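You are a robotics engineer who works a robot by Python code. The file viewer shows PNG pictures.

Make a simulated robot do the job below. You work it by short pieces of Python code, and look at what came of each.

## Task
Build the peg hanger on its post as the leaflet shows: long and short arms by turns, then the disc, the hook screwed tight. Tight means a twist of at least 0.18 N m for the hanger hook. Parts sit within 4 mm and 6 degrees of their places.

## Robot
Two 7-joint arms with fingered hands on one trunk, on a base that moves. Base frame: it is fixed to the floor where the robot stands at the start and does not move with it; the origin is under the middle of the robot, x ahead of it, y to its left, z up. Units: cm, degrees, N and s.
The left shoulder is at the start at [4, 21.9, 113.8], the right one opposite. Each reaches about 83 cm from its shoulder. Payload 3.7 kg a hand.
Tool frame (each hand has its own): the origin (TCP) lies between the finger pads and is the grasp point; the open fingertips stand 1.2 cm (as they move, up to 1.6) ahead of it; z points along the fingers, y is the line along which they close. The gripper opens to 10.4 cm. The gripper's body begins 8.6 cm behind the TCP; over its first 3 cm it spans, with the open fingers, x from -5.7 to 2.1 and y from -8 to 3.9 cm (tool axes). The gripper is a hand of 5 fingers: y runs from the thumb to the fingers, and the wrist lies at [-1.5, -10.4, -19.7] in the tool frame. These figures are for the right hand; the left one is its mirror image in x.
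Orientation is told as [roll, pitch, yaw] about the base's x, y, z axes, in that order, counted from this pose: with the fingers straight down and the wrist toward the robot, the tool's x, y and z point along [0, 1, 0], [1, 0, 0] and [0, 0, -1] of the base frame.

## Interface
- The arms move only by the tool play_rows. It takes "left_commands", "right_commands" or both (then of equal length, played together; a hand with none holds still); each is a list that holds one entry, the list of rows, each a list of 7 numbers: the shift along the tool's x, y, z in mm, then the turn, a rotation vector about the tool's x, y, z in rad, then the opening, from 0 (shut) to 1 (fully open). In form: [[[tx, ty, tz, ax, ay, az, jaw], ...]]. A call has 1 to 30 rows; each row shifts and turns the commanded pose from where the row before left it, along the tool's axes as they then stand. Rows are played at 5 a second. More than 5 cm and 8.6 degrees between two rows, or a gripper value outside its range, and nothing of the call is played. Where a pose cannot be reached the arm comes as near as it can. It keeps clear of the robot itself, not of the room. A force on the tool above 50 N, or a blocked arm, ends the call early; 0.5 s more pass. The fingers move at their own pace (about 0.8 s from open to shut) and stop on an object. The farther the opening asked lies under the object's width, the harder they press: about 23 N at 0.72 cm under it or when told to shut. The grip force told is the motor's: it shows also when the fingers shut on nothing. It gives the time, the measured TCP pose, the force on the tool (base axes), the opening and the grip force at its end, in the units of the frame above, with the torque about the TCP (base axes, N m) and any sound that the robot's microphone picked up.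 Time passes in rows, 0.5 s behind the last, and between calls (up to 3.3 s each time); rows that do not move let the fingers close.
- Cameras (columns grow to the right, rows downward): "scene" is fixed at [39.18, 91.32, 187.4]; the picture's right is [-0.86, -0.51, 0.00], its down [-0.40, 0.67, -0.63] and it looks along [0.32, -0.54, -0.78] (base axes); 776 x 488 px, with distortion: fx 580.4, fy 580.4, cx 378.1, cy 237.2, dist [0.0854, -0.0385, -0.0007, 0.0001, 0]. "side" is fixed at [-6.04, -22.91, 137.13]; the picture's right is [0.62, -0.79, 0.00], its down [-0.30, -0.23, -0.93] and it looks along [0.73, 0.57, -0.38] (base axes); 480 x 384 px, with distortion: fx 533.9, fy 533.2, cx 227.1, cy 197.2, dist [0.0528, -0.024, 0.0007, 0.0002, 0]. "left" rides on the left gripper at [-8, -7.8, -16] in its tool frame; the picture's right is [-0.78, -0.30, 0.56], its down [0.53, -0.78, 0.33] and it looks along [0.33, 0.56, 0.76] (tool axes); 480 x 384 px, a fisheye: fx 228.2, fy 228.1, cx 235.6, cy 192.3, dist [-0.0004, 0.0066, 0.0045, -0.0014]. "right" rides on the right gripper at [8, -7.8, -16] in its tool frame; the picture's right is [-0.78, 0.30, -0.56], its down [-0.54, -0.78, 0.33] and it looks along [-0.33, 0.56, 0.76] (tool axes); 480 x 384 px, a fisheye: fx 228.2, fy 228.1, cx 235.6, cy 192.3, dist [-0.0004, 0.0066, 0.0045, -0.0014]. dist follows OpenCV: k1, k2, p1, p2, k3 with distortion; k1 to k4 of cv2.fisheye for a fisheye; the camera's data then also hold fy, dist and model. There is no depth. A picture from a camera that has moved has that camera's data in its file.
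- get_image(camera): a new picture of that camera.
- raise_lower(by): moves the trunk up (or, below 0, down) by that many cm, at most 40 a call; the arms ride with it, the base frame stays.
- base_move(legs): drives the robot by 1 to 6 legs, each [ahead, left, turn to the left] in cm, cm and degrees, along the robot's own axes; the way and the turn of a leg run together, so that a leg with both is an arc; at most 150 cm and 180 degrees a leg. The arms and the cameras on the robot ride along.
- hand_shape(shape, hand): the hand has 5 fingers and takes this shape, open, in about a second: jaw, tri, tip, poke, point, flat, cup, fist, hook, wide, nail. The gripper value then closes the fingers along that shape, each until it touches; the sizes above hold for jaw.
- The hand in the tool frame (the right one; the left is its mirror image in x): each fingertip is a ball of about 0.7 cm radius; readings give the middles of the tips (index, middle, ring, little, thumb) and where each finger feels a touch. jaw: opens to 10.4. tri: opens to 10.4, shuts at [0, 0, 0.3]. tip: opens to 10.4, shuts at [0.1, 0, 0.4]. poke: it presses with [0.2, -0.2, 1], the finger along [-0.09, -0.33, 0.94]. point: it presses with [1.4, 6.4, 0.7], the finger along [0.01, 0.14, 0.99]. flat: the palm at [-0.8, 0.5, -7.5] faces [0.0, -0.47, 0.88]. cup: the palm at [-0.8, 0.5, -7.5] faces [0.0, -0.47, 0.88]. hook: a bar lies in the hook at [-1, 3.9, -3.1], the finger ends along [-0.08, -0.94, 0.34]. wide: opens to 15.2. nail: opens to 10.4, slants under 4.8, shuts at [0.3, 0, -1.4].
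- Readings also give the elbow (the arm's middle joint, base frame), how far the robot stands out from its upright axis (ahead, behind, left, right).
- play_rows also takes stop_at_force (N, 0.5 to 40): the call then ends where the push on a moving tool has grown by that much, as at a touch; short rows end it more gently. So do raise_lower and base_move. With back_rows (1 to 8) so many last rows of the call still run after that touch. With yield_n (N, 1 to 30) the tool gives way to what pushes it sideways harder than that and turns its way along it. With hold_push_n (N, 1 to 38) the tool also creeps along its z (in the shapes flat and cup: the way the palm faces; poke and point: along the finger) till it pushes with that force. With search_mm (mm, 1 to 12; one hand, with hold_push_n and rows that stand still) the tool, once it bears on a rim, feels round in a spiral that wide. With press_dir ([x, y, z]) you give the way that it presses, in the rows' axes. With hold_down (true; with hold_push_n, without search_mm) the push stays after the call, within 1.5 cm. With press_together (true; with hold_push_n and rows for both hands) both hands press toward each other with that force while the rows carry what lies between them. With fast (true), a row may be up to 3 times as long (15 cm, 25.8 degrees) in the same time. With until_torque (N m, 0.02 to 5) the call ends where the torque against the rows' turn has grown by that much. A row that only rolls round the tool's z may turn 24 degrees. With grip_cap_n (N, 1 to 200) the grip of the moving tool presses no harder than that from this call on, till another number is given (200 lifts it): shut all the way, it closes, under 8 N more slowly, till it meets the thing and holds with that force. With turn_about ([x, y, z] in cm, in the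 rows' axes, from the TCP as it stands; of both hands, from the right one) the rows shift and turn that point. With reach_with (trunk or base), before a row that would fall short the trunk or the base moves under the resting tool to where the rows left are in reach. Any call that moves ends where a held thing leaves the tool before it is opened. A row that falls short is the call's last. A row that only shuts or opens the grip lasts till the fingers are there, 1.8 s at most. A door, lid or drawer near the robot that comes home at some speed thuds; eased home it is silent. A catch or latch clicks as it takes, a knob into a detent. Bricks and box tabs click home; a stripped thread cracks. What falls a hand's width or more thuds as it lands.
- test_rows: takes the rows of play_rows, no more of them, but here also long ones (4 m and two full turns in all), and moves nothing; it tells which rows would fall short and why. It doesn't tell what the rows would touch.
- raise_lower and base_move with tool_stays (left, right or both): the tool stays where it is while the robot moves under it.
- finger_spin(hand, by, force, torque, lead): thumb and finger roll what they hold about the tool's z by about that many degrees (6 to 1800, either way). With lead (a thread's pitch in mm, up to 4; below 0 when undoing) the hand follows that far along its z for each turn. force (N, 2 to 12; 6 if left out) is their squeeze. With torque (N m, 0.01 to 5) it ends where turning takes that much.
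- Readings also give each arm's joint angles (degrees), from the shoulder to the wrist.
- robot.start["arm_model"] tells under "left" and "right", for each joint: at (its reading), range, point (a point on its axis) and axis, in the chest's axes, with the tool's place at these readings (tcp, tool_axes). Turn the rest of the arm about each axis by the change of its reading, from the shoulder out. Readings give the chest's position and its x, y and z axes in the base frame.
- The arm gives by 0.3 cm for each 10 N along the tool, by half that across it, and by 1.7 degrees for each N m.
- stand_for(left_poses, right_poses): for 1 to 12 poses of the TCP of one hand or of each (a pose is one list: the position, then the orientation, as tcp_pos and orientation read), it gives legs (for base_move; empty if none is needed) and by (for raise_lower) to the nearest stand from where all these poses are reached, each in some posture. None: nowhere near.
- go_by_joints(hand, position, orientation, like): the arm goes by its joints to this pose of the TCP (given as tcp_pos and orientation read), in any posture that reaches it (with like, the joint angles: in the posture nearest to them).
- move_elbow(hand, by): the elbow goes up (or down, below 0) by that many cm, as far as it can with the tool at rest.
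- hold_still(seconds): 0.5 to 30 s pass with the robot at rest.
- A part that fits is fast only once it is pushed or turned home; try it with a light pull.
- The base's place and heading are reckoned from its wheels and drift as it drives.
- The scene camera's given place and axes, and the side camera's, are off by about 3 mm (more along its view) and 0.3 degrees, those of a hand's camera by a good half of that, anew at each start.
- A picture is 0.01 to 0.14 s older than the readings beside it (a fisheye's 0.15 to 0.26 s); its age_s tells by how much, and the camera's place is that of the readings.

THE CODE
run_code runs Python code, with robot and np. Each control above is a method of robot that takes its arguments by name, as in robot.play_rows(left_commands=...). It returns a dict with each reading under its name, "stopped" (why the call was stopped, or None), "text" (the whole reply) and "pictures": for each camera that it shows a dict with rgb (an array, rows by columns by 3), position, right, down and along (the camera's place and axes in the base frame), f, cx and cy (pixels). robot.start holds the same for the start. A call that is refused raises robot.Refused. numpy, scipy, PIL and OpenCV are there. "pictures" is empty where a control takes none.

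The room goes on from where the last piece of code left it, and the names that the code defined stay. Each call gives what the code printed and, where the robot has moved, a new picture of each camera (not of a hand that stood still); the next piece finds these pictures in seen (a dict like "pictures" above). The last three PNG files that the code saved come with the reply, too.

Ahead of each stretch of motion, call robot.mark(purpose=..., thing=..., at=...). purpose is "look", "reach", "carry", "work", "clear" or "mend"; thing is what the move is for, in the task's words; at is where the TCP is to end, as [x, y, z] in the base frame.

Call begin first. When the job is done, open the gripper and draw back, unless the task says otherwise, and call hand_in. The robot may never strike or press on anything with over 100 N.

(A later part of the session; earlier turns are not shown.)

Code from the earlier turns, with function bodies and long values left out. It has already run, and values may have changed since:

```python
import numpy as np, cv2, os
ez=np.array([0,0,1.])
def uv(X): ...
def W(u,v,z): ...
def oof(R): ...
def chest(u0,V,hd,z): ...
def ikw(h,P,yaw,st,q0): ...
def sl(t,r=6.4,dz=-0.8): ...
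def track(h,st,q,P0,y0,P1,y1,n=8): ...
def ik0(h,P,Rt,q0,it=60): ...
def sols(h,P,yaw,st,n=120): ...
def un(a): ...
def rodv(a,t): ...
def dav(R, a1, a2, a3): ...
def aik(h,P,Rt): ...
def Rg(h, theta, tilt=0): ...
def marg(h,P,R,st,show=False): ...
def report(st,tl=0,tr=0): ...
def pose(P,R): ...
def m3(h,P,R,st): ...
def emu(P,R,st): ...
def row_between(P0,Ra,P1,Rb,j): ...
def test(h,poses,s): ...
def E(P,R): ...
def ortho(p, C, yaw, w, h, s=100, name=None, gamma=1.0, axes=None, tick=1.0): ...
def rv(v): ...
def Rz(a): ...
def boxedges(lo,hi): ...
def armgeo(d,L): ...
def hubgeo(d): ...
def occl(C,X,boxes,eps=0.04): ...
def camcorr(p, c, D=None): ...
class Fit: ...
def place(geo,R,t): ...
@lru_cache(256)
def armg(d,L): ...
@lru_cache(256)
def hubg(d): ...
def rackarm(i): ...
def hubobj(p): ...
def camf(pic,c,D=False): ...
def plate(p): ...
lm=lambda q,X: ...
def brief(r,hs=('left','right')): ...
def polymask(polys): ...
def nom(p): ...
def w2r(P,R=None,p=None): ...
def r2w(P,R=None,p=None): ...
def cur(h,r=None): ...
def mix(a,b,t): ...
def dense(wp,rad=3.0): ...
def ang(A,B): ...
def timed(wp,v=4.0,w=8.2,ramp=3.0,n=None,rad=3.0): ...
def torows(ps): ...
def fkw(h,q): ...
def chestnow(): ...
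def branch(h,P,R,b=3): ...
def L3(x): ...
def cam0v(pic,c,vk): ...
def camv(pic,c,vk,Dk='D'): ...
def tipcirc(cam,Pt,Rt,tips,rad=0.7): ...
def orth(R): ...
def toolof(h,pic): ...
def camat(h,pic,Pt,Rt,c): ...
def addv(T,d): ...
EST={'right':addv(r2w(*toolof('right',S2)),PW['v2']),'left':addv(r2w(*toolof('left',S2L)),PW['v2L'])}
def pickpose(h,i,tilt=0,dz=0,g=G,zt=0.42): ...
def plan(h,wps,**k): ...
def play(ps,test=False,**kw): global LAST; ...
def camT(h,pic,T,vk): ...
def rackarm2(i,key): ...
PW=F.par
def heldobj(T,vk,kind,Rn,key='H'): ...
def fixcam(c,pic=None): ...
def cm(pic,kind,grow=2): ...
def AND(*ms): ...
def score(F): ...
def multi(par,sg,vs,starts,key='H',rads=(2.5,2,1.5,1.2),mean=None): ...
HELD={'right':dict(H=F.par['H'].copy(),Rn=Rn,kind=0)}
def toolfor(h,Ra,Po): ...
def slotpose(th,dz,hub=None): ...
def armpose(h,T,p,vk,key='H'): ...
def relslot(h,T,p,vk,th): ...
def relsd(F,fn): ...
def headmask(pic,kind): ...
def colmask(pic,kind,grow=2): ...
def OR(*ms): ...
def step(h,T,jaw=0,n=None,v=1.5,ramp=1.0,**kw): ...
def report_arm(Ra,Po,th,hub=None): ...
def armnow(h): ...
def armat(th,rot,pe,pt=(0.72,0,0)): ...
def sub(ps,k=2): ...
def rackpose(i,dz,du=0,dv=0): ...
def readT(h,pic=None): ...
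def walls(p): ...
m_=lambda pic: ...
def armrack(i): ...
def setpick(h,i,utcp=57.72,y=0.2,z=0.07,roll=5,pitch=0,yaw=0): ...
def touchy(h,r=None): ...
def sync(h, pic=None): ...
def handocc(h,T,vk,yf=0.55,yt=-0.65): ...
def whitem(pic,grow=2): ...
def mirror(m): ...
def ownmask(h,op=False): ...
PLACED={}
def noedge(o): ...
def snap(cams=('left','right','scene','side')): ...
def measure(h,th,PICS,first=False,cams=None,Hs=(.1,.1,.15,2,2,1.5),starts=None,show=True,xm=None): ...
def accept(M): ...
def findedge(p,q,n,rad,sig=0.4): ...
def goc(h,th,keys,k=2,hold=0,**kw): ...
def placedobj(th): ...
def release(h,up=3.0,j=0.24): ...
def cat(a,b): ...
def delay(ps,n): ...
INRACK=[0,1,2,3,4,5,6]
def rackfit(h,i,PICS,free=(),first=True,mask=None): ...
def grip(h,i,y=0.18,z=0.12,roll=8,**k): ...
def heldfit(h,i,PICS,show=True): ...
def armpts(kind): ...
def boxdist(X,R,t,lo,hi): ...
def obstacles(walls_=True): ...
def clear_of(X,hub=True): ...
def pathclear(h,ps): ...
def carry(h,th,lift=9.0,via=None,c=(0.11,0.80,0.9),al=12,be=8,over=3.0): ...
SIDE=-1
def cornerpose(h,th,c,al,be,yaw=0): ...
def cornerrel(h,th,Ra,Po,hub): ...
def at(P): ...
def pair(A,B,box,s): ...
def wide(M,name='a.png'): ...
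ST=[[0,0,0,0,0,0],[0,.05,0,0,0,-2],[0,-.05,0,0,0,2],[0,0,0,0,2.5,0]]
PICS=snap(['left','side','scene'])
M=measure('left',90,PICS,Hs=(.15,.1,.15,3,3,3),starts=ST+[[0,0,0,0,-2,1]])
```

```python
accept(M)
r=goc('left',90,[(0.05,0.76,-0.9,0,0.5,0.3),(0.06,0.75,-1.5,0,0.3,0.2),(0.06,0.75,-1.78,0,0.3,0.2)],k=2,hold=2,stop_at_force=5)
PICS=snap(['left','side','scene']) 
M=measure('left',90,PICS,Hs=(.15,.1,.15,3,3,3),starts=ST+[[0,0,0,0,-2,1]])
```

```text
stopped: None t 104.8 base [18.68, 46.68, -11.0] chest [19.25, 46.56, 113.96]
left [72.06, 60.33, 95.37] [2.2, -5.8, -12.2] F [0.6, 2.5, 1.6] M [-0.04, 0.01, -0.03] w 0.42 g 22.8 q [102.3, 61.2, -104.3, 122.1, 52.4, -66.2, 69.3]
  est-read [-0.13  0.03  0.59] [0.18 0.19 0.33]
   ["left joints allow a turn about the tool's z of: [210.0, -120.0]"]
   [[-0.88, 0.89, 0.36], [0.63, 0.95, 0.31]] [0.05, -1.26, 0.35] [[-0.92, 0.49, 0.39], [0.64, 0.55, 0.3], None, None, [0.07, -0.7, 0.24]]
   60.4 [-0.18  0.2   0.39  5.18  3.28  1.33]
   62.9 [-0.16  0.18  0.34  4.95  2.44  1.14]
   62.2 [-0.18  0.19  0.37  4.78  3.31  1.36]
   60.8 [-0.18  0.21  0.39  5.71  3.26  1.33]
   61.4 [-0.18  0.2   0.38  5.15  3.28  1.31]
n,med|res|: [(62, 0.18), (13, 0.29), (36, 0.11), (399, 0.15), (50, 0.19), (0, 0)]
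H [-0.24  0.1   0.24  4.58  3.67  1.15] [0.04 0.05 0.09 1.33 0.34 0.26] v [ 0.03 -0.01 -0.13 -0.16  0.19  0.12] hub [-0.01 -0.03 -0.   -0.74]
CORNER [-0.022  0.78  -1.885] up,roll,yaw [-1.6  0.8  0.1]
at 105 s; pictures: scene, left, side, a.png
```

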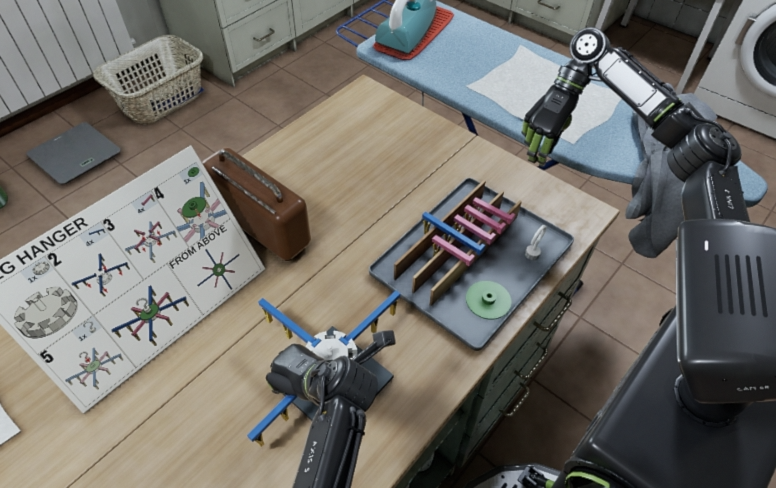

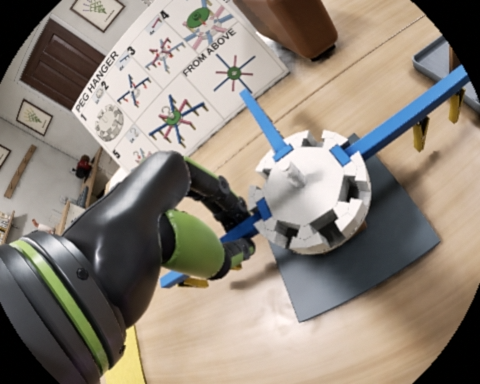

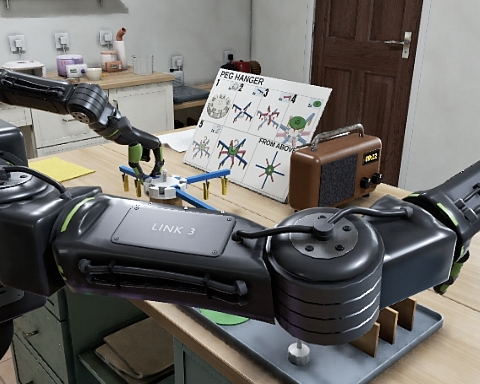

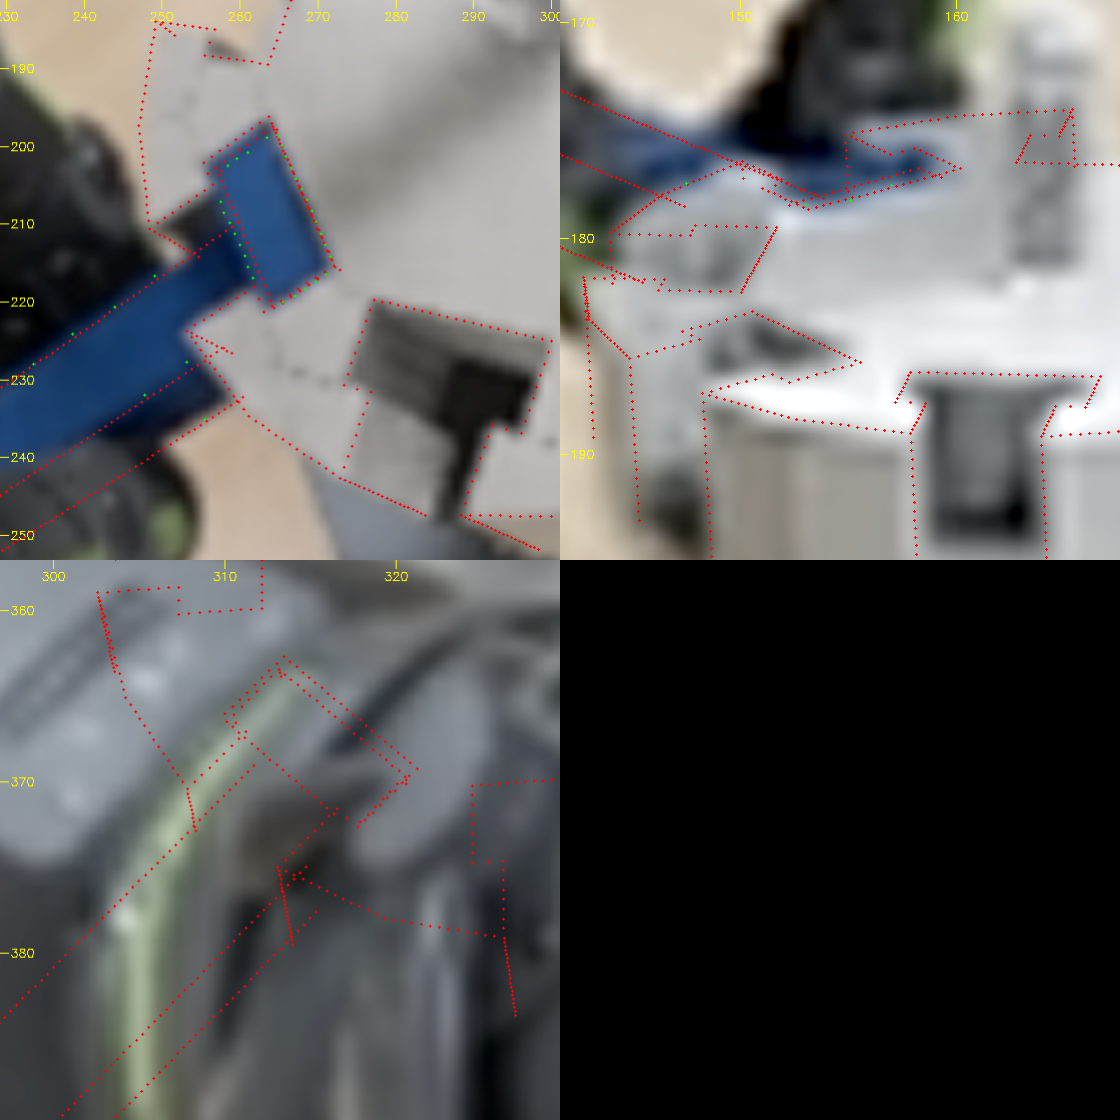

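```python
accept(M); PLACED[90]=0
saveH={k:dict(v) for k,v in HELD.items()}
def margins(h,i,th,side,pitch,roll=8,al=15,be=7):
    global SIDE
    s0=SIDE; SIDE=side
    Pk,Rk=setpick(h,i,y=0.18,z=0.12,roll=roll,pitch=pitch)
    mk=lambda P,R: round(float(branch(h,*w2r(P,R))[1].max()))
    out=[mk(Pk+9*ez,Rk),mk(Pk,Rk)]
    P,R=toolfor(h,*cornerpose(h,th,(0.12,0.8,0.75),al,be)); out+= [mk(P+5*ez,R),mk(P,R)]
    P,R=toolfor(h,*cornerpose(h,th,(0,0.885,-1.75),0,0)); out+=[mk(P,R),mk(P+6*ez,R)]
    SIDE=s0; return out
for h_,i,th in (('left',3,180),('right',3,180),('left',2,45),('left',2,135),('left',4,45),('left',4,135),('right',4,-45),('right',5,-45),('right',6,-45),('right',5,-135),('left',4,-45),('left',2,-45),('left',2,-135),('right',4,45)):
    for side in (-1,1):
        print(h_,i,th,side,[(pt,margins(h_,i,th,side,pt)) for pt in (-10,0,10)])
HELD.update(saveH)
```

```text
left 3 180 -1 [(-10, [14, 14, 11, 12, 1, 7]), (0, [18, 19, 7, 8, 10, 14]), (10, [21, 22, 2, 4, 14, 12])]
left 3 180 1 [(-10, [14, 14, 15, 16, 1, 7]), (0, [18, 19, 11, 14, 10, 14]), (10, [21, 22, 7, 10, 14, 12])]
Traceback (most recent call last):
  File "code103", line 14, in <module>
    print(h_,i,th,side,[(pt,margins(h_,i,th,side,pt)) for pt in (-10,0,10)])
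                            ~~~~~~~^^^^^^^^^^^^^^^^^
  File "code103", line 9, in margins
    P,R=toolfor(h,*cornerpose(h,th,(0.12,0.8,0.75),al,be)); out+= [mk(P+5*ez,R),mk(P,R)]
                                                                   ~~^^^^^^^^^^
  File "code103", line 7, in <lambda>
    mk=lambda P,R: round(float(branch(h,*w2r(P,R))[1].max()))
                               ~~~~~~^^^^^^^^^^^^^
  File "code23", line 40, in branch
    c,Rc=chestnow(); Q,m,d=aik(h,Rc.T@(P-c),Rc.T@R); return Q[b],m[b]
                     ^^^^^
TypeError: cannot unpack non-iterable NoneType object
at 105 s; pictures: none, as the robot has not moved
```

```python
SIDE=-1; HELD.update(saveH)
def mk_(h,P,R):
    try: return round(float(branch(h,*w2r(P,R))[1].max()))
    except Exception: return -99
def margins(h,i,th,side,pitch,roll=8,al=15,be=7):
    global SIDE
    s0=SIDE; SIDE=side; sv=dict(HELD.get(h,{}))
    Pk,Rk=setpick(h,i,y=0.18,z=0.12,roll=roll,pitch=pitch)
    out=[mk_(h,Pk+9*ez,Rk),mk_(h,Pk,Rk)]
    P,R=toolfor(h,*cornerpose(h,th,(0.12,0.8,0.75),al,be)); out+= [mk_(h,P+5*ez,R),mk_(h,P,R)]
    P,R=toolfor(h,*cornerpose(h,th,(0,0.885,-1.75),0,0)); out+=[mk_(h,P,R),mk_(h,P+6*ez,R)]
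    SIDE=s0; HELD[h]=sv; return out
for h_,i,th in (('left',3,180),('left',2,45),('left',2,135),('left',4,45),('right',4,-45),('right',5,-45),('right',6,-45),('right',5,-135),('left',2,-45),('left',2,-135),('right',4,45)):
    for side in (-1,1):
        print(h_,i,th,side,[(pt,margins(h_,i,th,side,pt)) for pt in (-10,0,10)])
```

```text
left 3 180 -1 [(-10, [14, 14, 11, 12, 1, 7]), (0, [18, 19, 7, 8, 10, 14]), (10, [21, 22, 2, 4, 14, 12])]
left 3 180 1 [(-10, [14, 14, 15, 16, 1, 7]), (0, [18, 19, 11, 14, 10, 14]), (10, [21, 22, 7, 10, 14, 12])]
left 2 45 -1 [(-10, [22, 22, 65, 69, 60, 55]), (0, [26, 26, 66, 70, 65, 60]), (10, [28, 28, 65, 68, 65, 61])]
left 2 45 1 [(-10, [22, 22, 53, 57, 60, 55]), (0, [26, 26, 53, 57, 65, 60]), (10, [28, 28, 52, 55, 65, 61])]
left 2 135 -1 [(-10, [22, 22, 19, 18, 22, 24]), (0, [26, 26, 16, 17, 21, 21]), (10, [28, 28, 14, 15, 20, 19])]
left 2 135 1 [(-10, [22, 22, 22, 23, 22, 24]), (0, [26, 26, 20, 21, 21, 21]), (10, [28, 28, 17, 17, 20, 19])]
left 4 45 -1 [(-10, [4, 5, 65, 69, 60, 55]), (0, [10, 11, 66, 70, 65, 60]), (10, [14, 14, 65, 68, 65, 61])]
left 4 45 1 [(-10, [4, 5, 53, 57, 60, 55]), (0, [10, 11, 53, 57, 65, 60]), (10, [14, 14, 52, 55, 65, 61])]
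right 4 -45 -1 [(-10, [26, 32, 36, 36, 36, 35]), (0, [32, 38, 33, 33, 33, 33]), (10, [38, 45, 29, 29, 31, 31])]
right 4 -45 1 [(-10, [26, 32, 27, 28, 36, 35]), (0, [32, 38, 25, 25, 33, 33]), (10, [38, 45, 22, 22, 31, 30])]
right 5 -45 -1 [(-10, [23, 28, 36, 36, 36, 35]), (0, [30, 35, 33, 33, 34, 33]), (10, [36, 42, 29, 29, 31, 31])]
right 5 -45 1 [(-10, [23, 28, 27, 28, 36, 35]), (0, [30, 35, 25, 25, 33, 33]), (10, [36, 42, 22, 22, 31, 30])]
right 6 -45 -1 [(-10, [17, 23, 36, 36, 36, 35]), (0, [25, 30, 33, 33, 34, 33]), (10, [31, 37, 29, 29, 31, 31])]
right 6 -45 1 [(-10, [17, 23, 27, 28, 36, 35]), (0, [25, 30, 25, 25, 33, 33]), (10, [31, 37, 22, 22, 31, 31])]
right 5 -135 -1 [(-10, [23, 28, -3, -4, 6, 6]), (0, [30, 35, -10, -9, 1, 2]), (10, [36, 42, -20, -18, -4, -4])]
right 5 -135 1 [(-10, [23, 28, 2, 2, 6, 6]), (0, [30, 35, -5, -4, 1, 2]), (10, [36, 42, -16, -14, -4, -4])]
left 2 -45 -1 [(-10, [22, 22, -99, -99, -99, -99]), (0, [26, 26, 10, 13, 7, 1]), (10, [28, 28, 18, 21, 19, 14])]
left 2 -45 1 [(-10, [22, 22, 13, 18, -99, -99]), (0, [26, 26, 21, 25, 7, 1]), (10, [28, 28, 28, 30, 19, 14])]
left 2 -135 -1 [(-10, [22, 22, -6, -1, 5, 1]), (0, [26, 26, -9, -6, -1, -1]), (10, [28, 28, -15, -10, 2, 1])]
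left 2 -135 1 [(-10, [22, 22, 2, 0, 5, 1]), (0, [26, 26, 3, 5, -1, -1]), (10, [28, 28, -1, 4, 2, 1])]
right 4 45 -1 [(-10, [26, 32, -99, -99, -99, -99]), (0, [32, 38, -99, -99, -99, -99]), (10, [38, 45, -99, -99, -99, -99])]
right 4 45 1 [(-10, [26, 32, -99, -99, -99, -99]), (0, [32, 38, -99, -99, -99, -99]), (10, [38, 45, -99, -99, -99, -99])]
at 105 s; pictures: none, as the robot has not moved
```

```python
def fetch(h,i,j=0.2,up=7.5,high=None,pitch=0,go=True,thing='arm',via=None,roll=8):
    sync(h); P,R=EST[h]; P1=P+0.1*ez; j0=0.24
    Pk,Rk=setpick(h,i,y=0.18,z=0.12,roll=roll,pitch=pitch); Pp=Pk+2.2*ez
    ps=timed([(P1,R,j0),(P1+up*ez,R,j0,3.0)]+(via or [])+[(np.r_[Pp[:2],high or P[2]+5.5],Rk,j,3.0),(Pp,Rk,j)],v=3.8,w=8.2,ramp=3)
    for x in ps[::2]: print(np.round(np.r_[uv(x[0])],1), np.round(oof(x[1]),1), round(x[2],2),mk_(h,x[0],x[1]))
    r=play({h:ps},test=True)
    if not go or 'every row' not in r['text']: return ps
    robot.mark(purpose='clear',thing='arm seated in the hub',at=at(P1))
    play({h:[(P,R,0),(P1,R,j0),(P1,R,j0)]})
    robot.mark(purpose='reach',thing=thing,at=at(Pk))
    play({h:ps+[ps[-1]]}); return ps
h='left'
ps=fetch(h,3,thing='fourth long arm in the rack')
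PICS=snap(['left','scene'])
p,T=rackfit(h,3,PICS,free=(2,3,4))
```

```text
[59.4 73.1 95.9] [  2.2  -5.7 -11.7] 0.24 45
[59.4 73.1 98.4] [  2.2  -5.7 -11.7] 0.24 44
[ 59.2  70.  103.3] [  1.9  -5.7 -17.8] 0.24 45
[ 59.   62.5 102.9] [  1.4  -5.9 -32.6] 0.23 50
[ 58.7  54.9 102.6] [  0.9  -6.2 -47.4] 0.22 55
[ 58.4  47.4 102.2] [  0.5  -6.6 -62.1] 0.22 54
[ 58.2  39.9 101.9] [  0.2  -7.1 -76.9] 0.21 42
[ 57.9  32.3 101.5] [  0.   -7.6 -91.7] 0.2 28
[57.7 27.8 97.9] [   0.    -8.  -100.7] 0.2 19
[57.7 27.8 95.4] [   0.    -8.  -100.7] 0.2 19
18 rows; every row is in reach
stopped: None t 105.7 base [18.68, 46.67, -11.1] chest [19.18, 46.58, 113.9]
left [72.05, 60.2, 95.32] [2.1, -5.8, -12.3] F [-0.8, 1.1, 0.4] M [-0.01, 0.02, 0.03] w 2.05 g 0.0 q [102.3, 61.2, -104.3, 122.2, 52.4, -66.3, 69.3]
  est-read [-0.08  0.16  0.62] [0.11 0.09 0.25]
   ["left joints allow a turn about the tool's z of: [210.0, -120.0]"]
stopped: None t 109.8 base [18.68, 46.68, -11.1] chest [19.31, 46.28, 114.56]
left [61.7, 16.03, 94.83] [0.1, -7.8, -101.5] F [0.0, -0.1, -0.2] M [-0.01, 0.01, -0.02] w 2.04 g 0.1 q [84.8, -4.6, -84.3, 61.9, 103.8, -52.5, -31.3]
  est-read [0.04 0.15 0.57] [-0.18  0.14  0.45]
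   ["left joints allow a turn about the tool's z of: [30.0, -110.0]"]
   287.9 [-0.06  0.25 -0.04  0.41 -0.16 -0.28]
   287.9 [-0.06  0.25 -0.04  0.41 -0.16 -0.28]
   287.9 [-0.06  0.25 -0.04  0.41 -0.16 -0.28]
   287.9 [-0.06  0.25 -0.04  0.41 -0.16 -0.28]
   109.8 [-0.19 -0.01  0.34 -0.42  0.29  0.02]
n,med|res|: [(402, 0.2), (145, 0.17)]
v [-0.06  0.29 -0.03  0.32 -0.14 -0.27] [0.02 0.03 0.02 0.16 0.15 0.07] [(2, array([-0.01, -0.03,  0.77])), (3, array([ 0.02,  0.06, -0.03])), (4, array([-0.01,  0.02, -0.05]))]
at 110 s; pictures: scene, left, side, a.png
```

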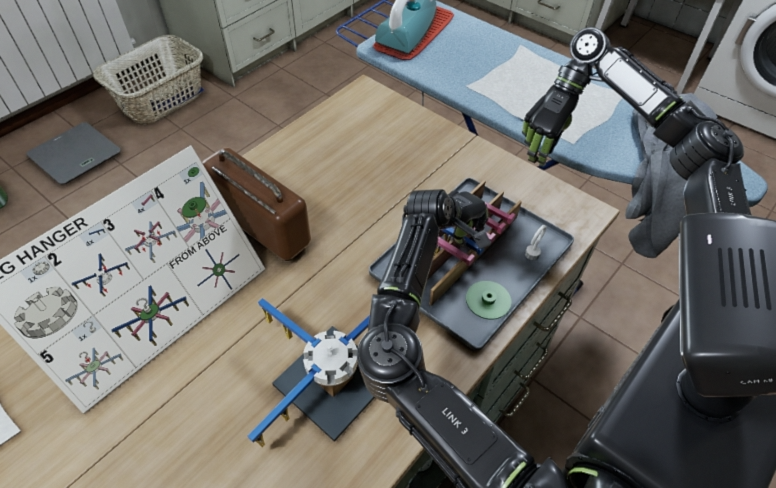

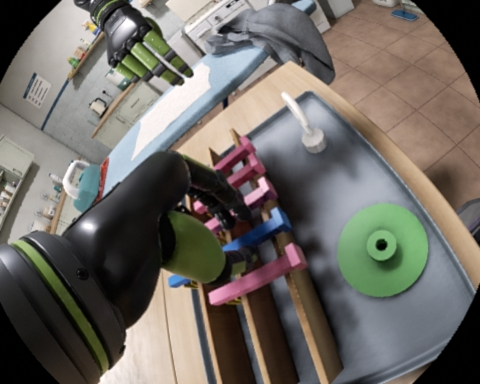

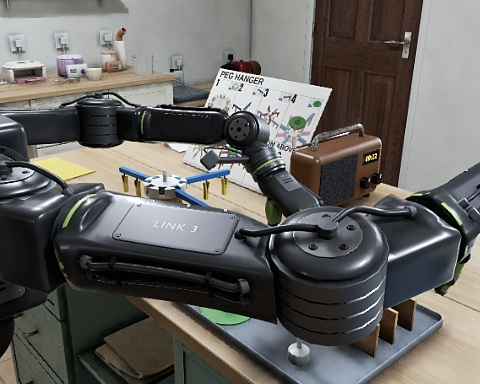

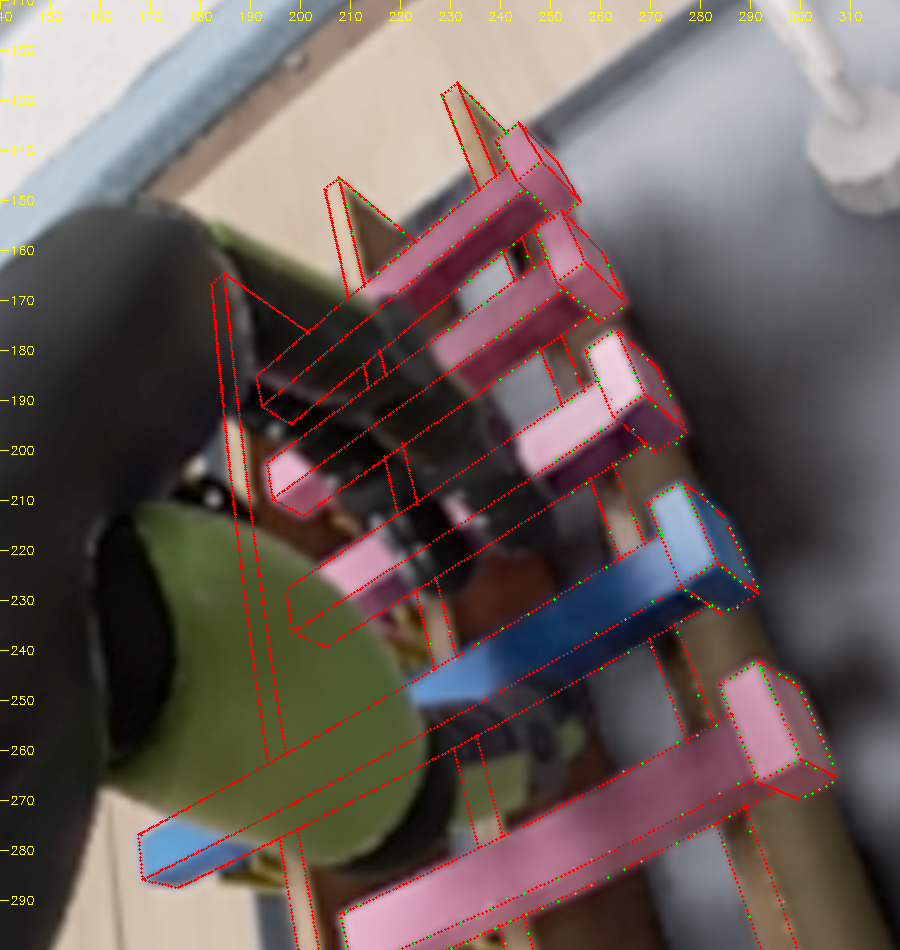

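```python
EST[h]=addv(T,p['v'])
for k in (2,3,4): PW['a%d'%k]=p['a%d'%k].copy()
DV=[(PICS['left'],EST[h],'left')]   # views of the disc and hook, for later
r=grip(h,3)
PICS=snap(['left','scene'])
H,T=heldfit(h,3,PICS); DV.append((PICS['left'],T,'left'))
```

```text
stopped: None t 112.1 base [18.68, 46.68, -11.0] chest [19.3, 46.32, 114.56]
left [61.91, 15.83, 92.66] [0.4, -8.3, -101.0] F [0.3, -0.3, 1.8] M [-0.01, -0.05, 0.03] w 0.82 g 23.2 q [82.3, -4.9, -84.9, 61.2, 102.4, -50.6, -32.2]
  est-read [-0.16  0.4   0.54] [ 0.37  0.33 -0.13]
   ["left joints allow a turn about the tool's z of: [30.0, -110.0]"]
[[-0.9, 1.03, 0.33], [0.92, 1.03, 0.23], [2.5, -0.67, -5.75], [3.6, -0.71, -6.46], [0.01, -1.12, 0.19]] [[-0.86, 0.44, 0.4], [0.93, 0.63, 0.2], None, None, [-0.03, -0.66, 0.33]]
v [ 0.17 -0.01  0.06  0.08 -0.28  0.32] H [-0.35  0.1   0.16  8.79  0.3  -0.55] score 48 touch y -0.06
at 112 s; pictures: scene, left, side, a.png
```

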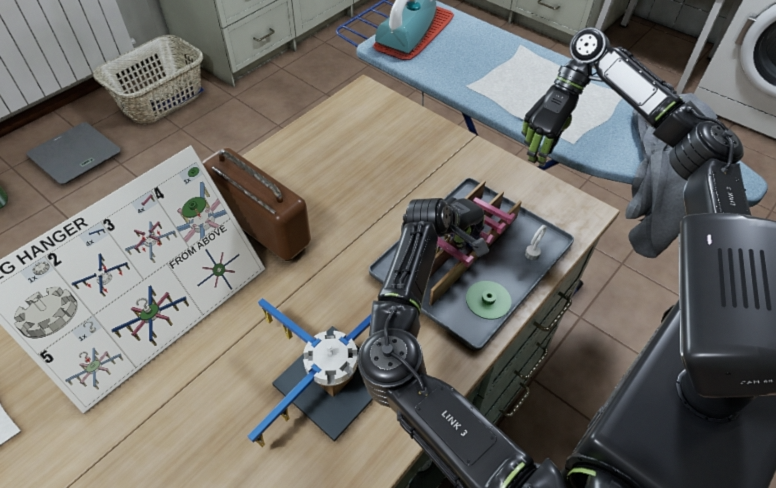

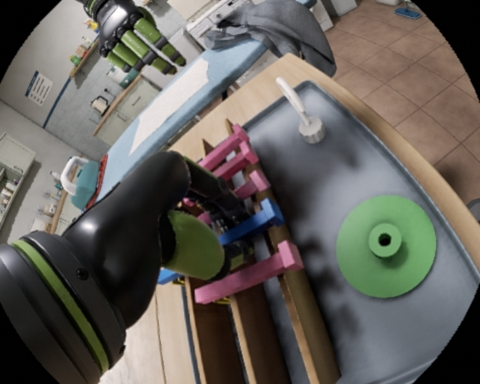

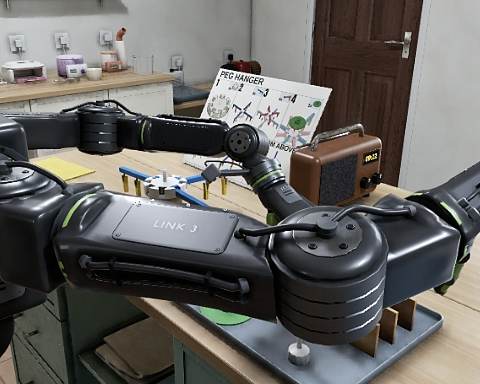

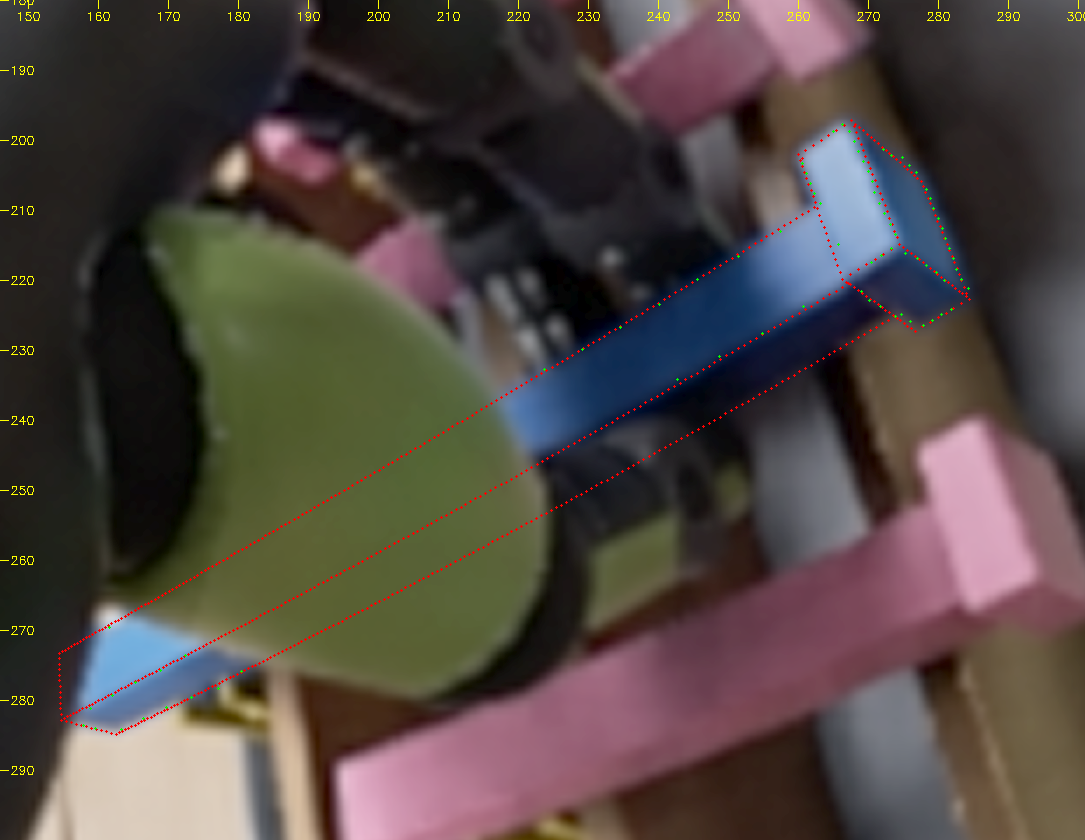

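```python
HELD[h]['H']=H; EST[h]=T; INRACK.remove(3); sync(h)
P,R=EST[h]
Pe,Re=toolfor(h,*cornerpose(h,180,(0.15,0.78,0.7),13,6))
Rm=Rz(90)@mix((P,R,0),(P,Rz(-180)@Re,0),0.5)[1]
via=[(W(54.5,48,104.0),Rm,0,6)]
ps=carry(h,180,lift=11,via=via,c=(0.15,0.78,0.7),al=13,be=6,over=4)
for x in ps: print(np.round(np.r_[uv(x[0])],1), np.round(oof(x[1]),1))
```

```text
[0.  0.3 0.6 1.2 1.2 1.2 1.2 2.4 3.8 4.1 4.7 4.7 4.7 4.8 5.2 5.7 5.9 5.9 5.9 5.7 4.6 3.8 3.4 3.2 3.1 2.9 3.  3.1 3.2 3.5 4.  4.  3.9 3.9 4.1 4.5 4.9 5.4 5.7
 5.7 5.6 5.6 5.5 5.6 5.7 5.8 5.9 5.5 5.2 4.9 4.2 3.6 3.3 2.9 2.9 2.2 1.3 1.  0.7]
17 rows; every row is in reach
margins [19, 20, 19, 28, 34, 37, 38, 35, 31, 27, 24, 20, 15, 11, 9, 10, 10, 9]
[57.9 27.9 93.3] [   0.4   -8.2 -100.6]
[57.9 27.9 93.9] [   0.4   -8.2 -100.6]
[57.9 27.9 95.7] [   0.4   -8.2 -100.6]
[57.9 27.9 98.8] [   0.4   -8.2 -100.6]
[ 57.9  27.9 102.5] [   0.4   -8.2 -100.6]
[ 57.6  29.4 104.2] [  1.   -8.  -93.7]
[ 57.3  31.2 104.2] [  1.7  -7.9 -85.9]
[ 57.   33.  104.2] [  2.4  -7.9 -78. ]
[ 56.7  34.7 104.2] [  3.1  -8.1 -70.2]
[ 56.4  36.5 104.1] [  3.8  -8.3 -62.4]
[ 56.1  38.3 104.1] [  4.4  -8.5 -54.5]
[ 55.8  40.1 104.1] [  5.   -8.9 -46.7]
[ 55.5  41.8 104.1] [  5.6  -9.4 -38.8]
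[ 55.3  43.6 104.1] [  6.1  -9.8 -31. ]
[ 55.   45.3 104. ] [  6.6 -10.2 -23.1]
[ 54.7  47.  104. ] [  7.1 -10.5 -15.3]
[ 54.5  48.7 103.9] [  7.6 -10.8  -7.4]
[ 54.3  50.4 103.9] [  8.2 -11.    0.4]
[ 54.1  52.  103.8] [  8.8 -11.1   8.3]
[ 53.9  53.6 103.8] [  9.4 -11.2  16.1]
[ 53.8  55.3 103.7] [ 10.1 -11.4  23.9]
[ 53.6  56.9 103.7] [ 10.8 -11.6  31.7]
[ 53.4  58.5 103.6] [ 11.5 -12.   39.5]
[ 53.3  60.1 103.6] [ 12.  -12.4  47.3]
[ 53.1  61.7 103.5] [ 12.6 -12.9  55.1]
[ 52.9  63.3 103.4] [ 13.  -13.5  62.9]
[ 52.8  64.9 103.2] [ 13.4 -14.1  70.8]
[ 52.7  66.1 101.8] [ 13.6 -14.6  77. ]
[ 52.7  66.2 100. ] [ 13.6 -14.6  77.2]
[52.7 66.2 99.3] [ 13.6 -14.6  77.2]
at 112 s; pictures: scene, side
```

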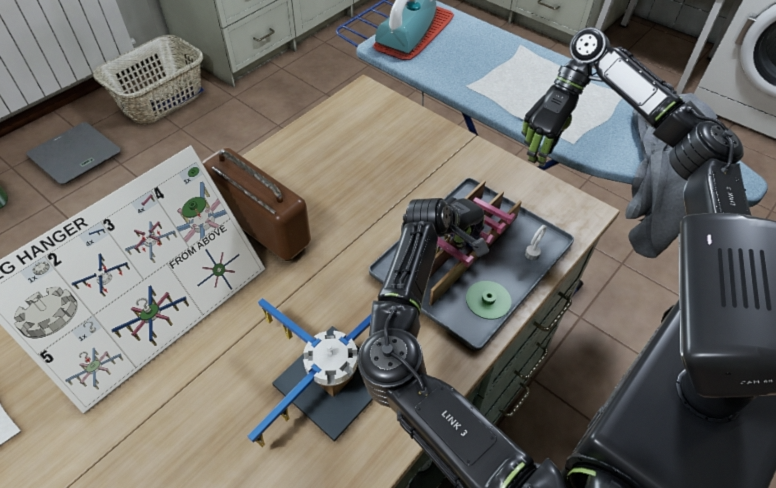

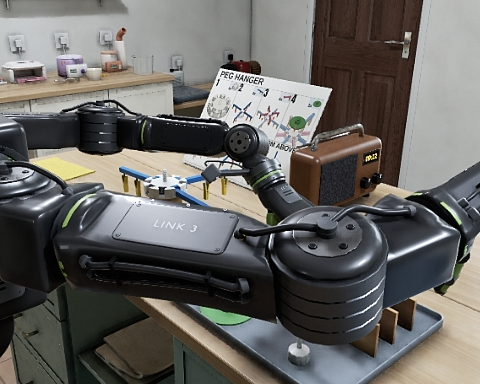

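```python
robot.mark(purpose='carry',thing='fourth long arm to its hub slot',at=at(toolfor(h,*cornerpose(h,180,(0,.885,-1.71),0,0))[0]))
r=play({h:ps+[ps[-1]]})
print(r['left_fingertips'],r['left_touch'],r['left_elbow'])
PICS=snap(['left','side','scene']) 
M=measure('left',180,PICS,first=True,Hs=(.15,.1,.15,4,4,3),starts=ST+[[0,0,0,0,-2,1]])
```

```text
stopped: None t 118.3 base [18.68, 46.68, -11.0] chest [19.21, 46.54, 114.2]
left [63.89, 54.61, 98.83] [14.0, -14.6, 76.4] F [0.2, -0.3, 0.1] M [-0.02, -0.01, -0.01] w 0.75 g 23.2 q [118.6, 7.5, -127.0, 90.5, 110.5, -113.0, 150.1]
  est-read [0.18 0.22 0.51] [-0.08 -0.35  0.33]
   ["left joints allow a turn about the tool's z of: [280.0, -40.0]"]
[[-0.69, 0.99, 0.39], [1.06, 1.05, 0.34], [2.47, -0.42, -6.6], [3.71, -0.5, -7.05], [0.12, -1.12, 0.18]] [[-0.73, 0.59, 0.41], [1.07, 0.61, 0.24], None, None, [0.02, -0.58, 0.28]] [55.65, 64.52, 128.33]
   313.7 [-0.08 -0.21  0.02 -0.21  0.49  0.06]
   313.7 [-0.08 -0.21  0.02 -0.21  0.49  0.06]
   313.7 [-0.08 -0.21  0.02 -0.21  0.49  0.06]
   313.7 [-0.08 -0.21  0.02 -0.21  0.49  0.06]
   313.7 [-0.08 -0.21  0.02 -0.21  0.49  0.06]
   96.1 [-0.17  0.23  0.42  7.63  1.35 -0.4 ]
   54.7 [-0.11  0.44  0.62  9.39 -0.15 -2.41]
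   97.7 [-0.17  0.22  0.39  7.37  1.66 -0.6 ]
   97.7 [-0.17  0.22  0.39  7.31  1.66 -0.6 ]
   77.1 [-0.31 -0.01 -0.14  7.7   1.41 -0.62]
n,med|res|: [(82, 0.16), (57, 0.24), (0, 0), (368, 0.15), (44, 0.18), (40, 0.11)]
H [-0.23  0.14  0.21  7.34  2.28 -0.98] [0.03 0.04 0.07 1.2  0.52 0.33] v [-0.13 -0.2  -0.   -0.19  0.29 -0.02] hub [-0.04  0.   -0.   -0.  ]
CORNER [0.304 0.984 0.763] up,roll,yaw [11.3  7.1 -1.2]
at 118 s; pictures: scene, left, side, a.png
```

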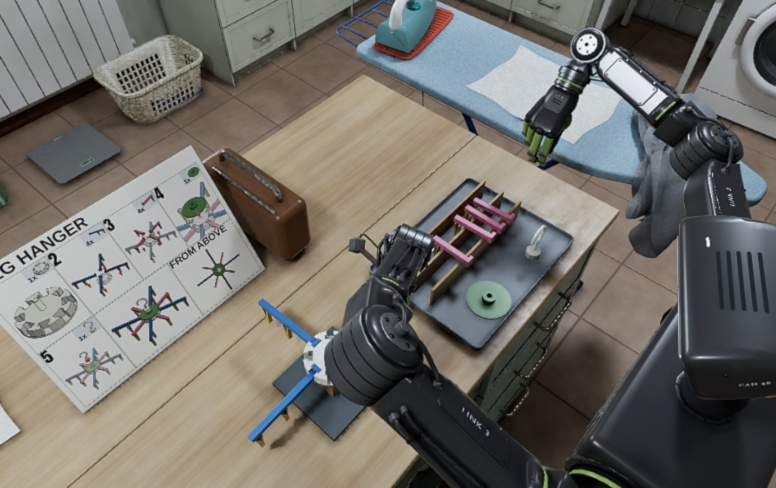

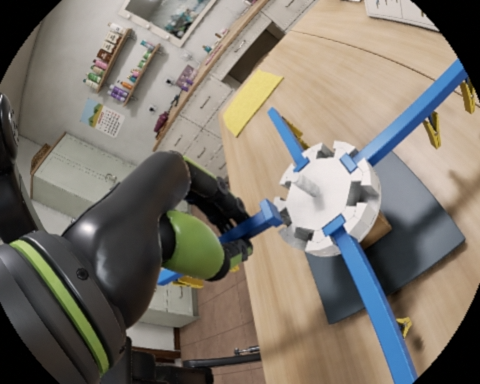

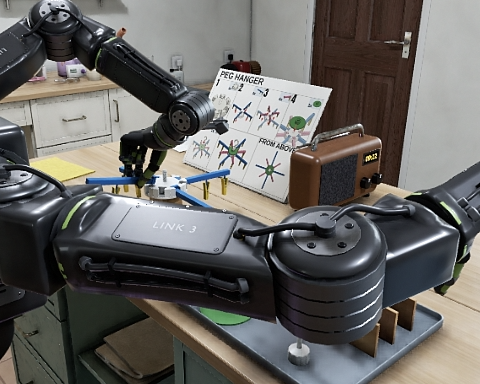

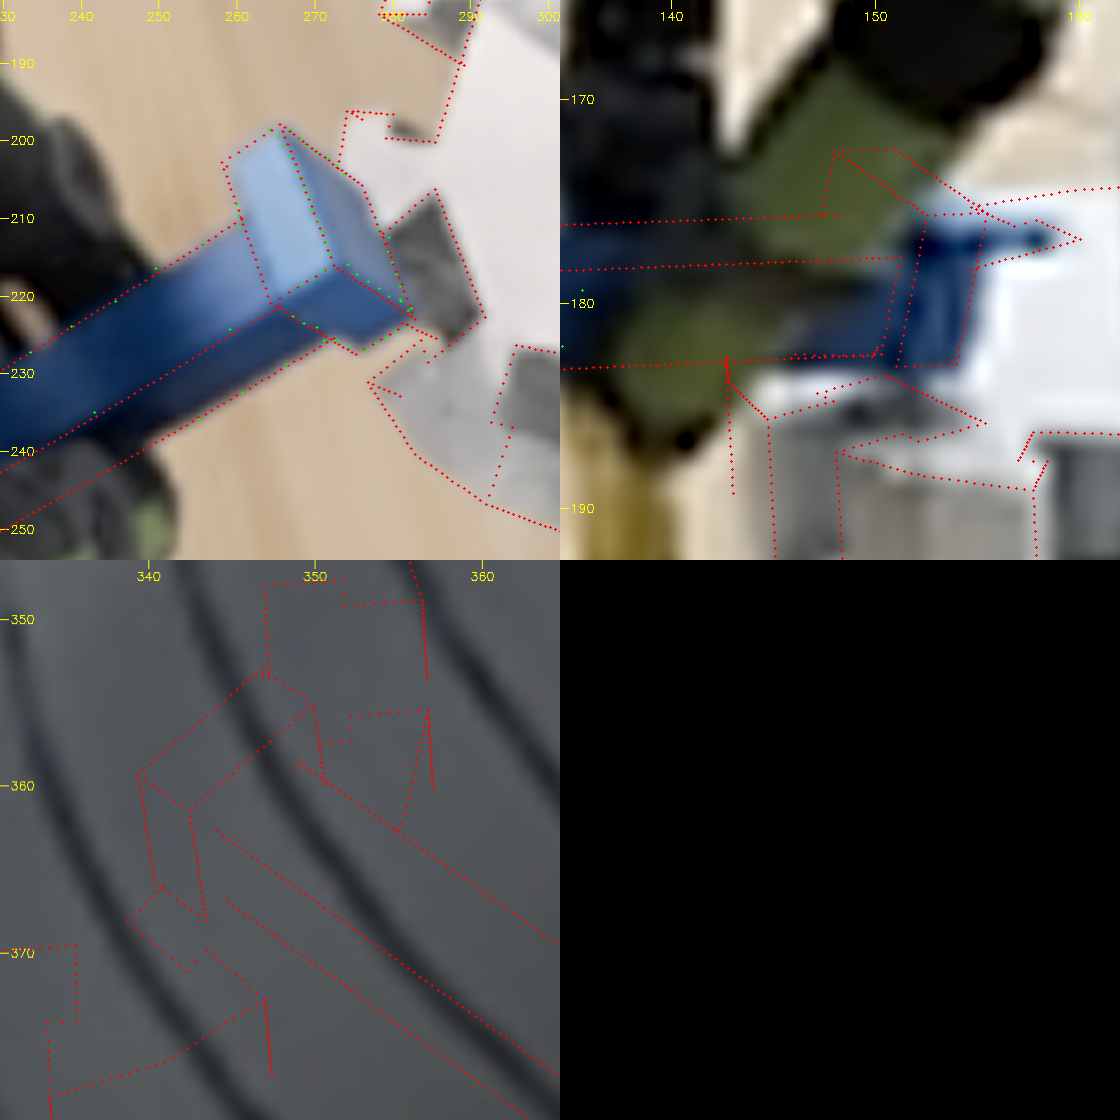

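```python
accept(M)
r=goc('left',180,[(0.2,0.85,0.5,13,7,-0.3),(0.15,0.79,0.17,14,7,0)],k=2,hold=2,stop_at_force=3)
PICS=snap(['left','side']) 
M=measure('left',180,PICS,Hs=(.15,.15,.2,3,3,3),starts=ST+[[0,0,0,0,-2,1]]); wide(M,'b.png')
```

```text
stopped: None t 119.9 base [18.68, 46.68, -11.0] chest [19.22, 46.54, 114.2]
left [64.22, 54.5, 98.32] [16.4, -14.4, 77.1] F [0.6, 0.1, -1.0] M [0.0, -0.03, 0.02] w 0.74 g 23.2 q [117.1, 6.9, -127.2, 87.4, 111.3, -114.2, 148.1]
  est-read [-0.06  0.2   0.57] [-0.1   0.16  0.38]
   ["left joints allow a turn about the tool's z of: [260.0, -40.0]"]
   [[-0.93, 0.78, 0.34], [0.73, 1.12, 0.26]] [0.32, -1.04, 0.25] [[-0.75, 0.42, 0.27], [0.94, 0.75, 0.32], None, None, [0.13, -0.68, 0.25]]
   38.4 [-0.32  0.17  0.03  8.61  4.04 -3.81]
   61.2 [-0.28  0.33  0.12  6.67  3.23 -6.75]
   32.2 [-0.44  0.14 -0.02  7.25  6.45 -3.61]
   34.0 [-0.28  0.24  0.34  6.06  6.06 -4.61]
   25.7 [-0.31  0.2   0.02  9.89  2.91 -3.28]
n,med|res|: [(25, 0.52), (60, 0.16), (350, 0.12), (33, 0.2)]
H [-0.16  0.26  0.12  5.12  1.11 -3.67] [0.06 0.08 0.08 2.08 0.85 1.31] v [-0.05 -0.26 -0.14 -0.08 -0.05  0.03] hub [ 0.   -0.   -0.   -0.03]
CORNER [0.281 1.089 0.054] up,roll,yaw [15.5  8.7 -2.8]
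at 120 s; pictures: scene, left, side, a.png, b.png
```

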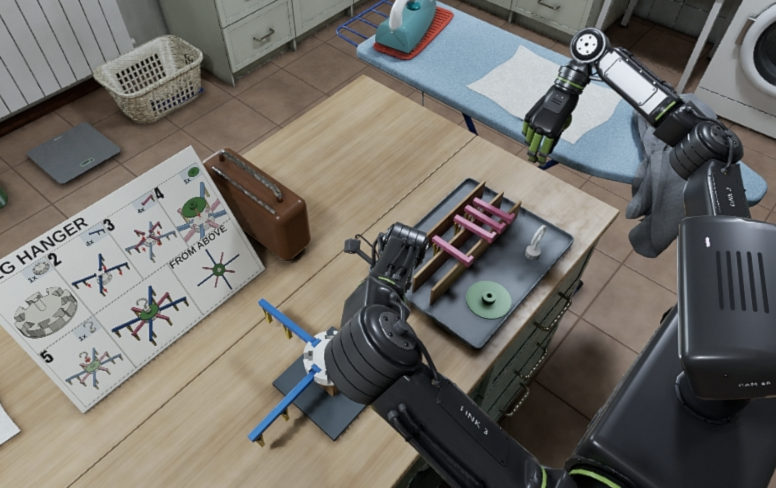

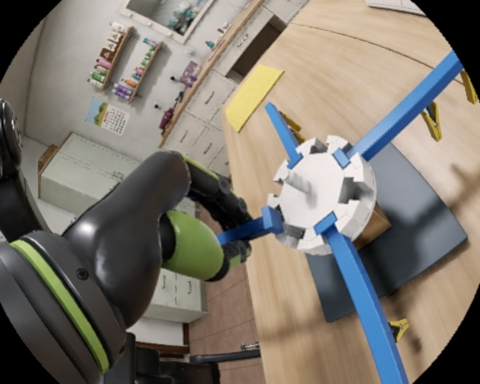

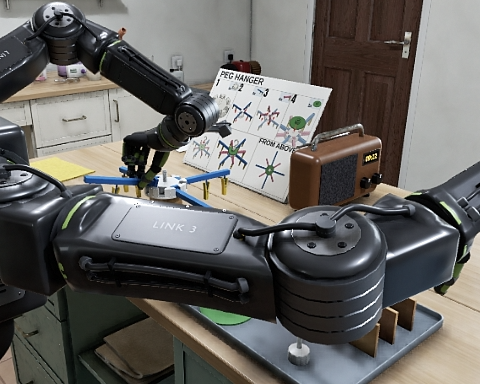

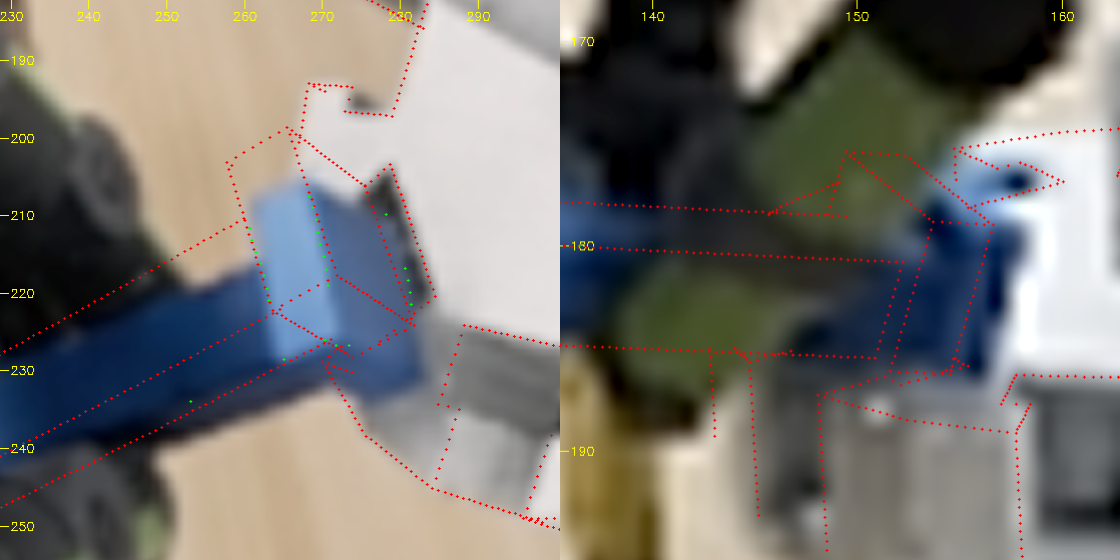

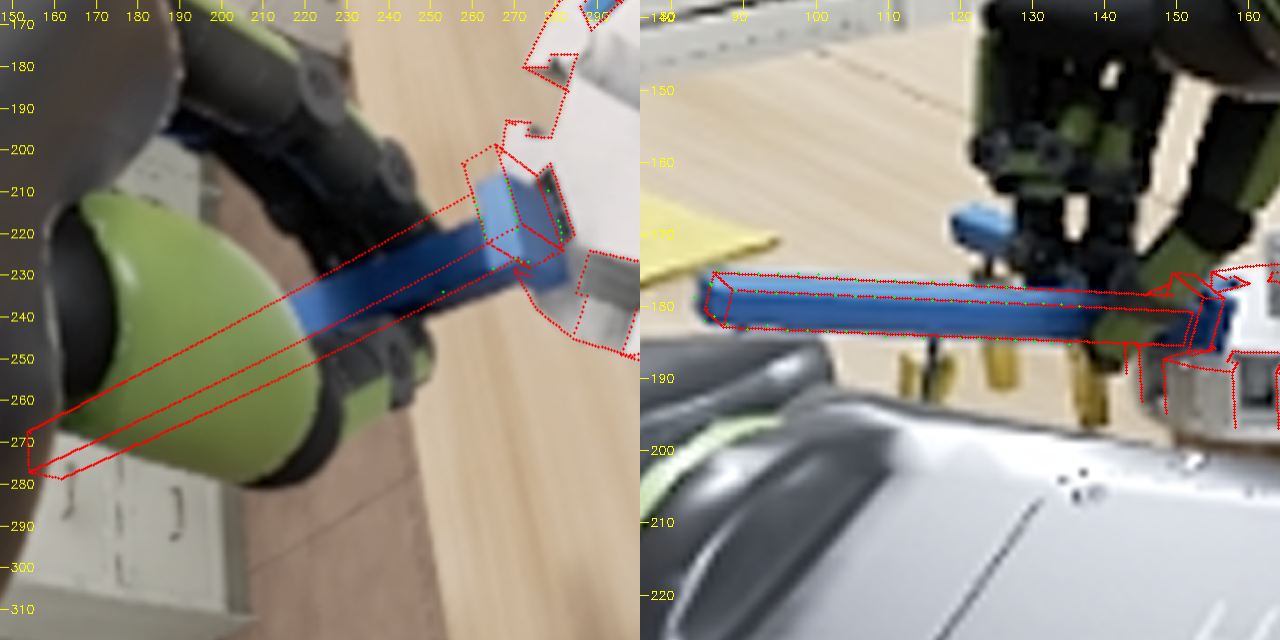

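```python
EST[h]=addv(M['T'],M['p']['v']); H0=HELD[h]['H'].copy()
st2=[[0,dy,dz,dr,dp,dyaw] for dyaw in (-6,-9,-12) for dy,dz in ((-.05,0),(-.15,-.1)) for dr in (0,) for dp in (-2,1)]
M=measure('left',180,PICS,Hs=(.2,.2,.2,5,5,10),starts=st2); wide(M,'b.png')
```

```text
100.1 [ -0.26  -0.04   0.02   5.47   3.99 -10.86]
   97.1 [ -0.25  -0.03   0.06   6.09   3.82 -10.71]
   100.0 [ -0.26  -0.05   0.01   5.57   3.96 -10.78]
   100.0 [ -0.26  -0.05   0.01   5.54   3.98 -10.79]
   99.9 [ -0.26  -0.05   0.01   5.57   3.96 -10.77]
   100.0 [ -0.26  -0.05   0.01   5.54   3.99 -10.79]
   99.9 [ -0.26  -0.05   0.01   5.57   3.96 -10.77]
   100.0 [ -0.26  -0.05   0.01   5.54   3.98 -10.79]
   97.7 [ -0.24  -0.04   0.05   6.1    3.69 -10.61]
   100.0 [ -0.26  -0.05   0.01   5.54   3.98 -10.79]
   97.9 [ -0.24  -0.04   0.05   6.17   3.7  -10.63]
   99.9 [ -0.26  -0.05   0.01   5.56   3.96 -10.77]
n,med|res|: [(71, 0.27), (60, 0.17), (353, 0.12), (33, 0.2)]
H [ -0.26  -0.02   0.04   5.52   4.17 -11.18] [0.04 0.05 0.07 1.23 0.58 0.74] v [ 0.   -0.01  0.01 -0.02  0.01  0.04] hub [ 0.   -0.   -0.    0.01]
CORNER [0.276 1.857 0.171] up,roll,yaw [ 13.3   7.2 -10.5]
at 120 s; pictures: a.png, b.png
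```

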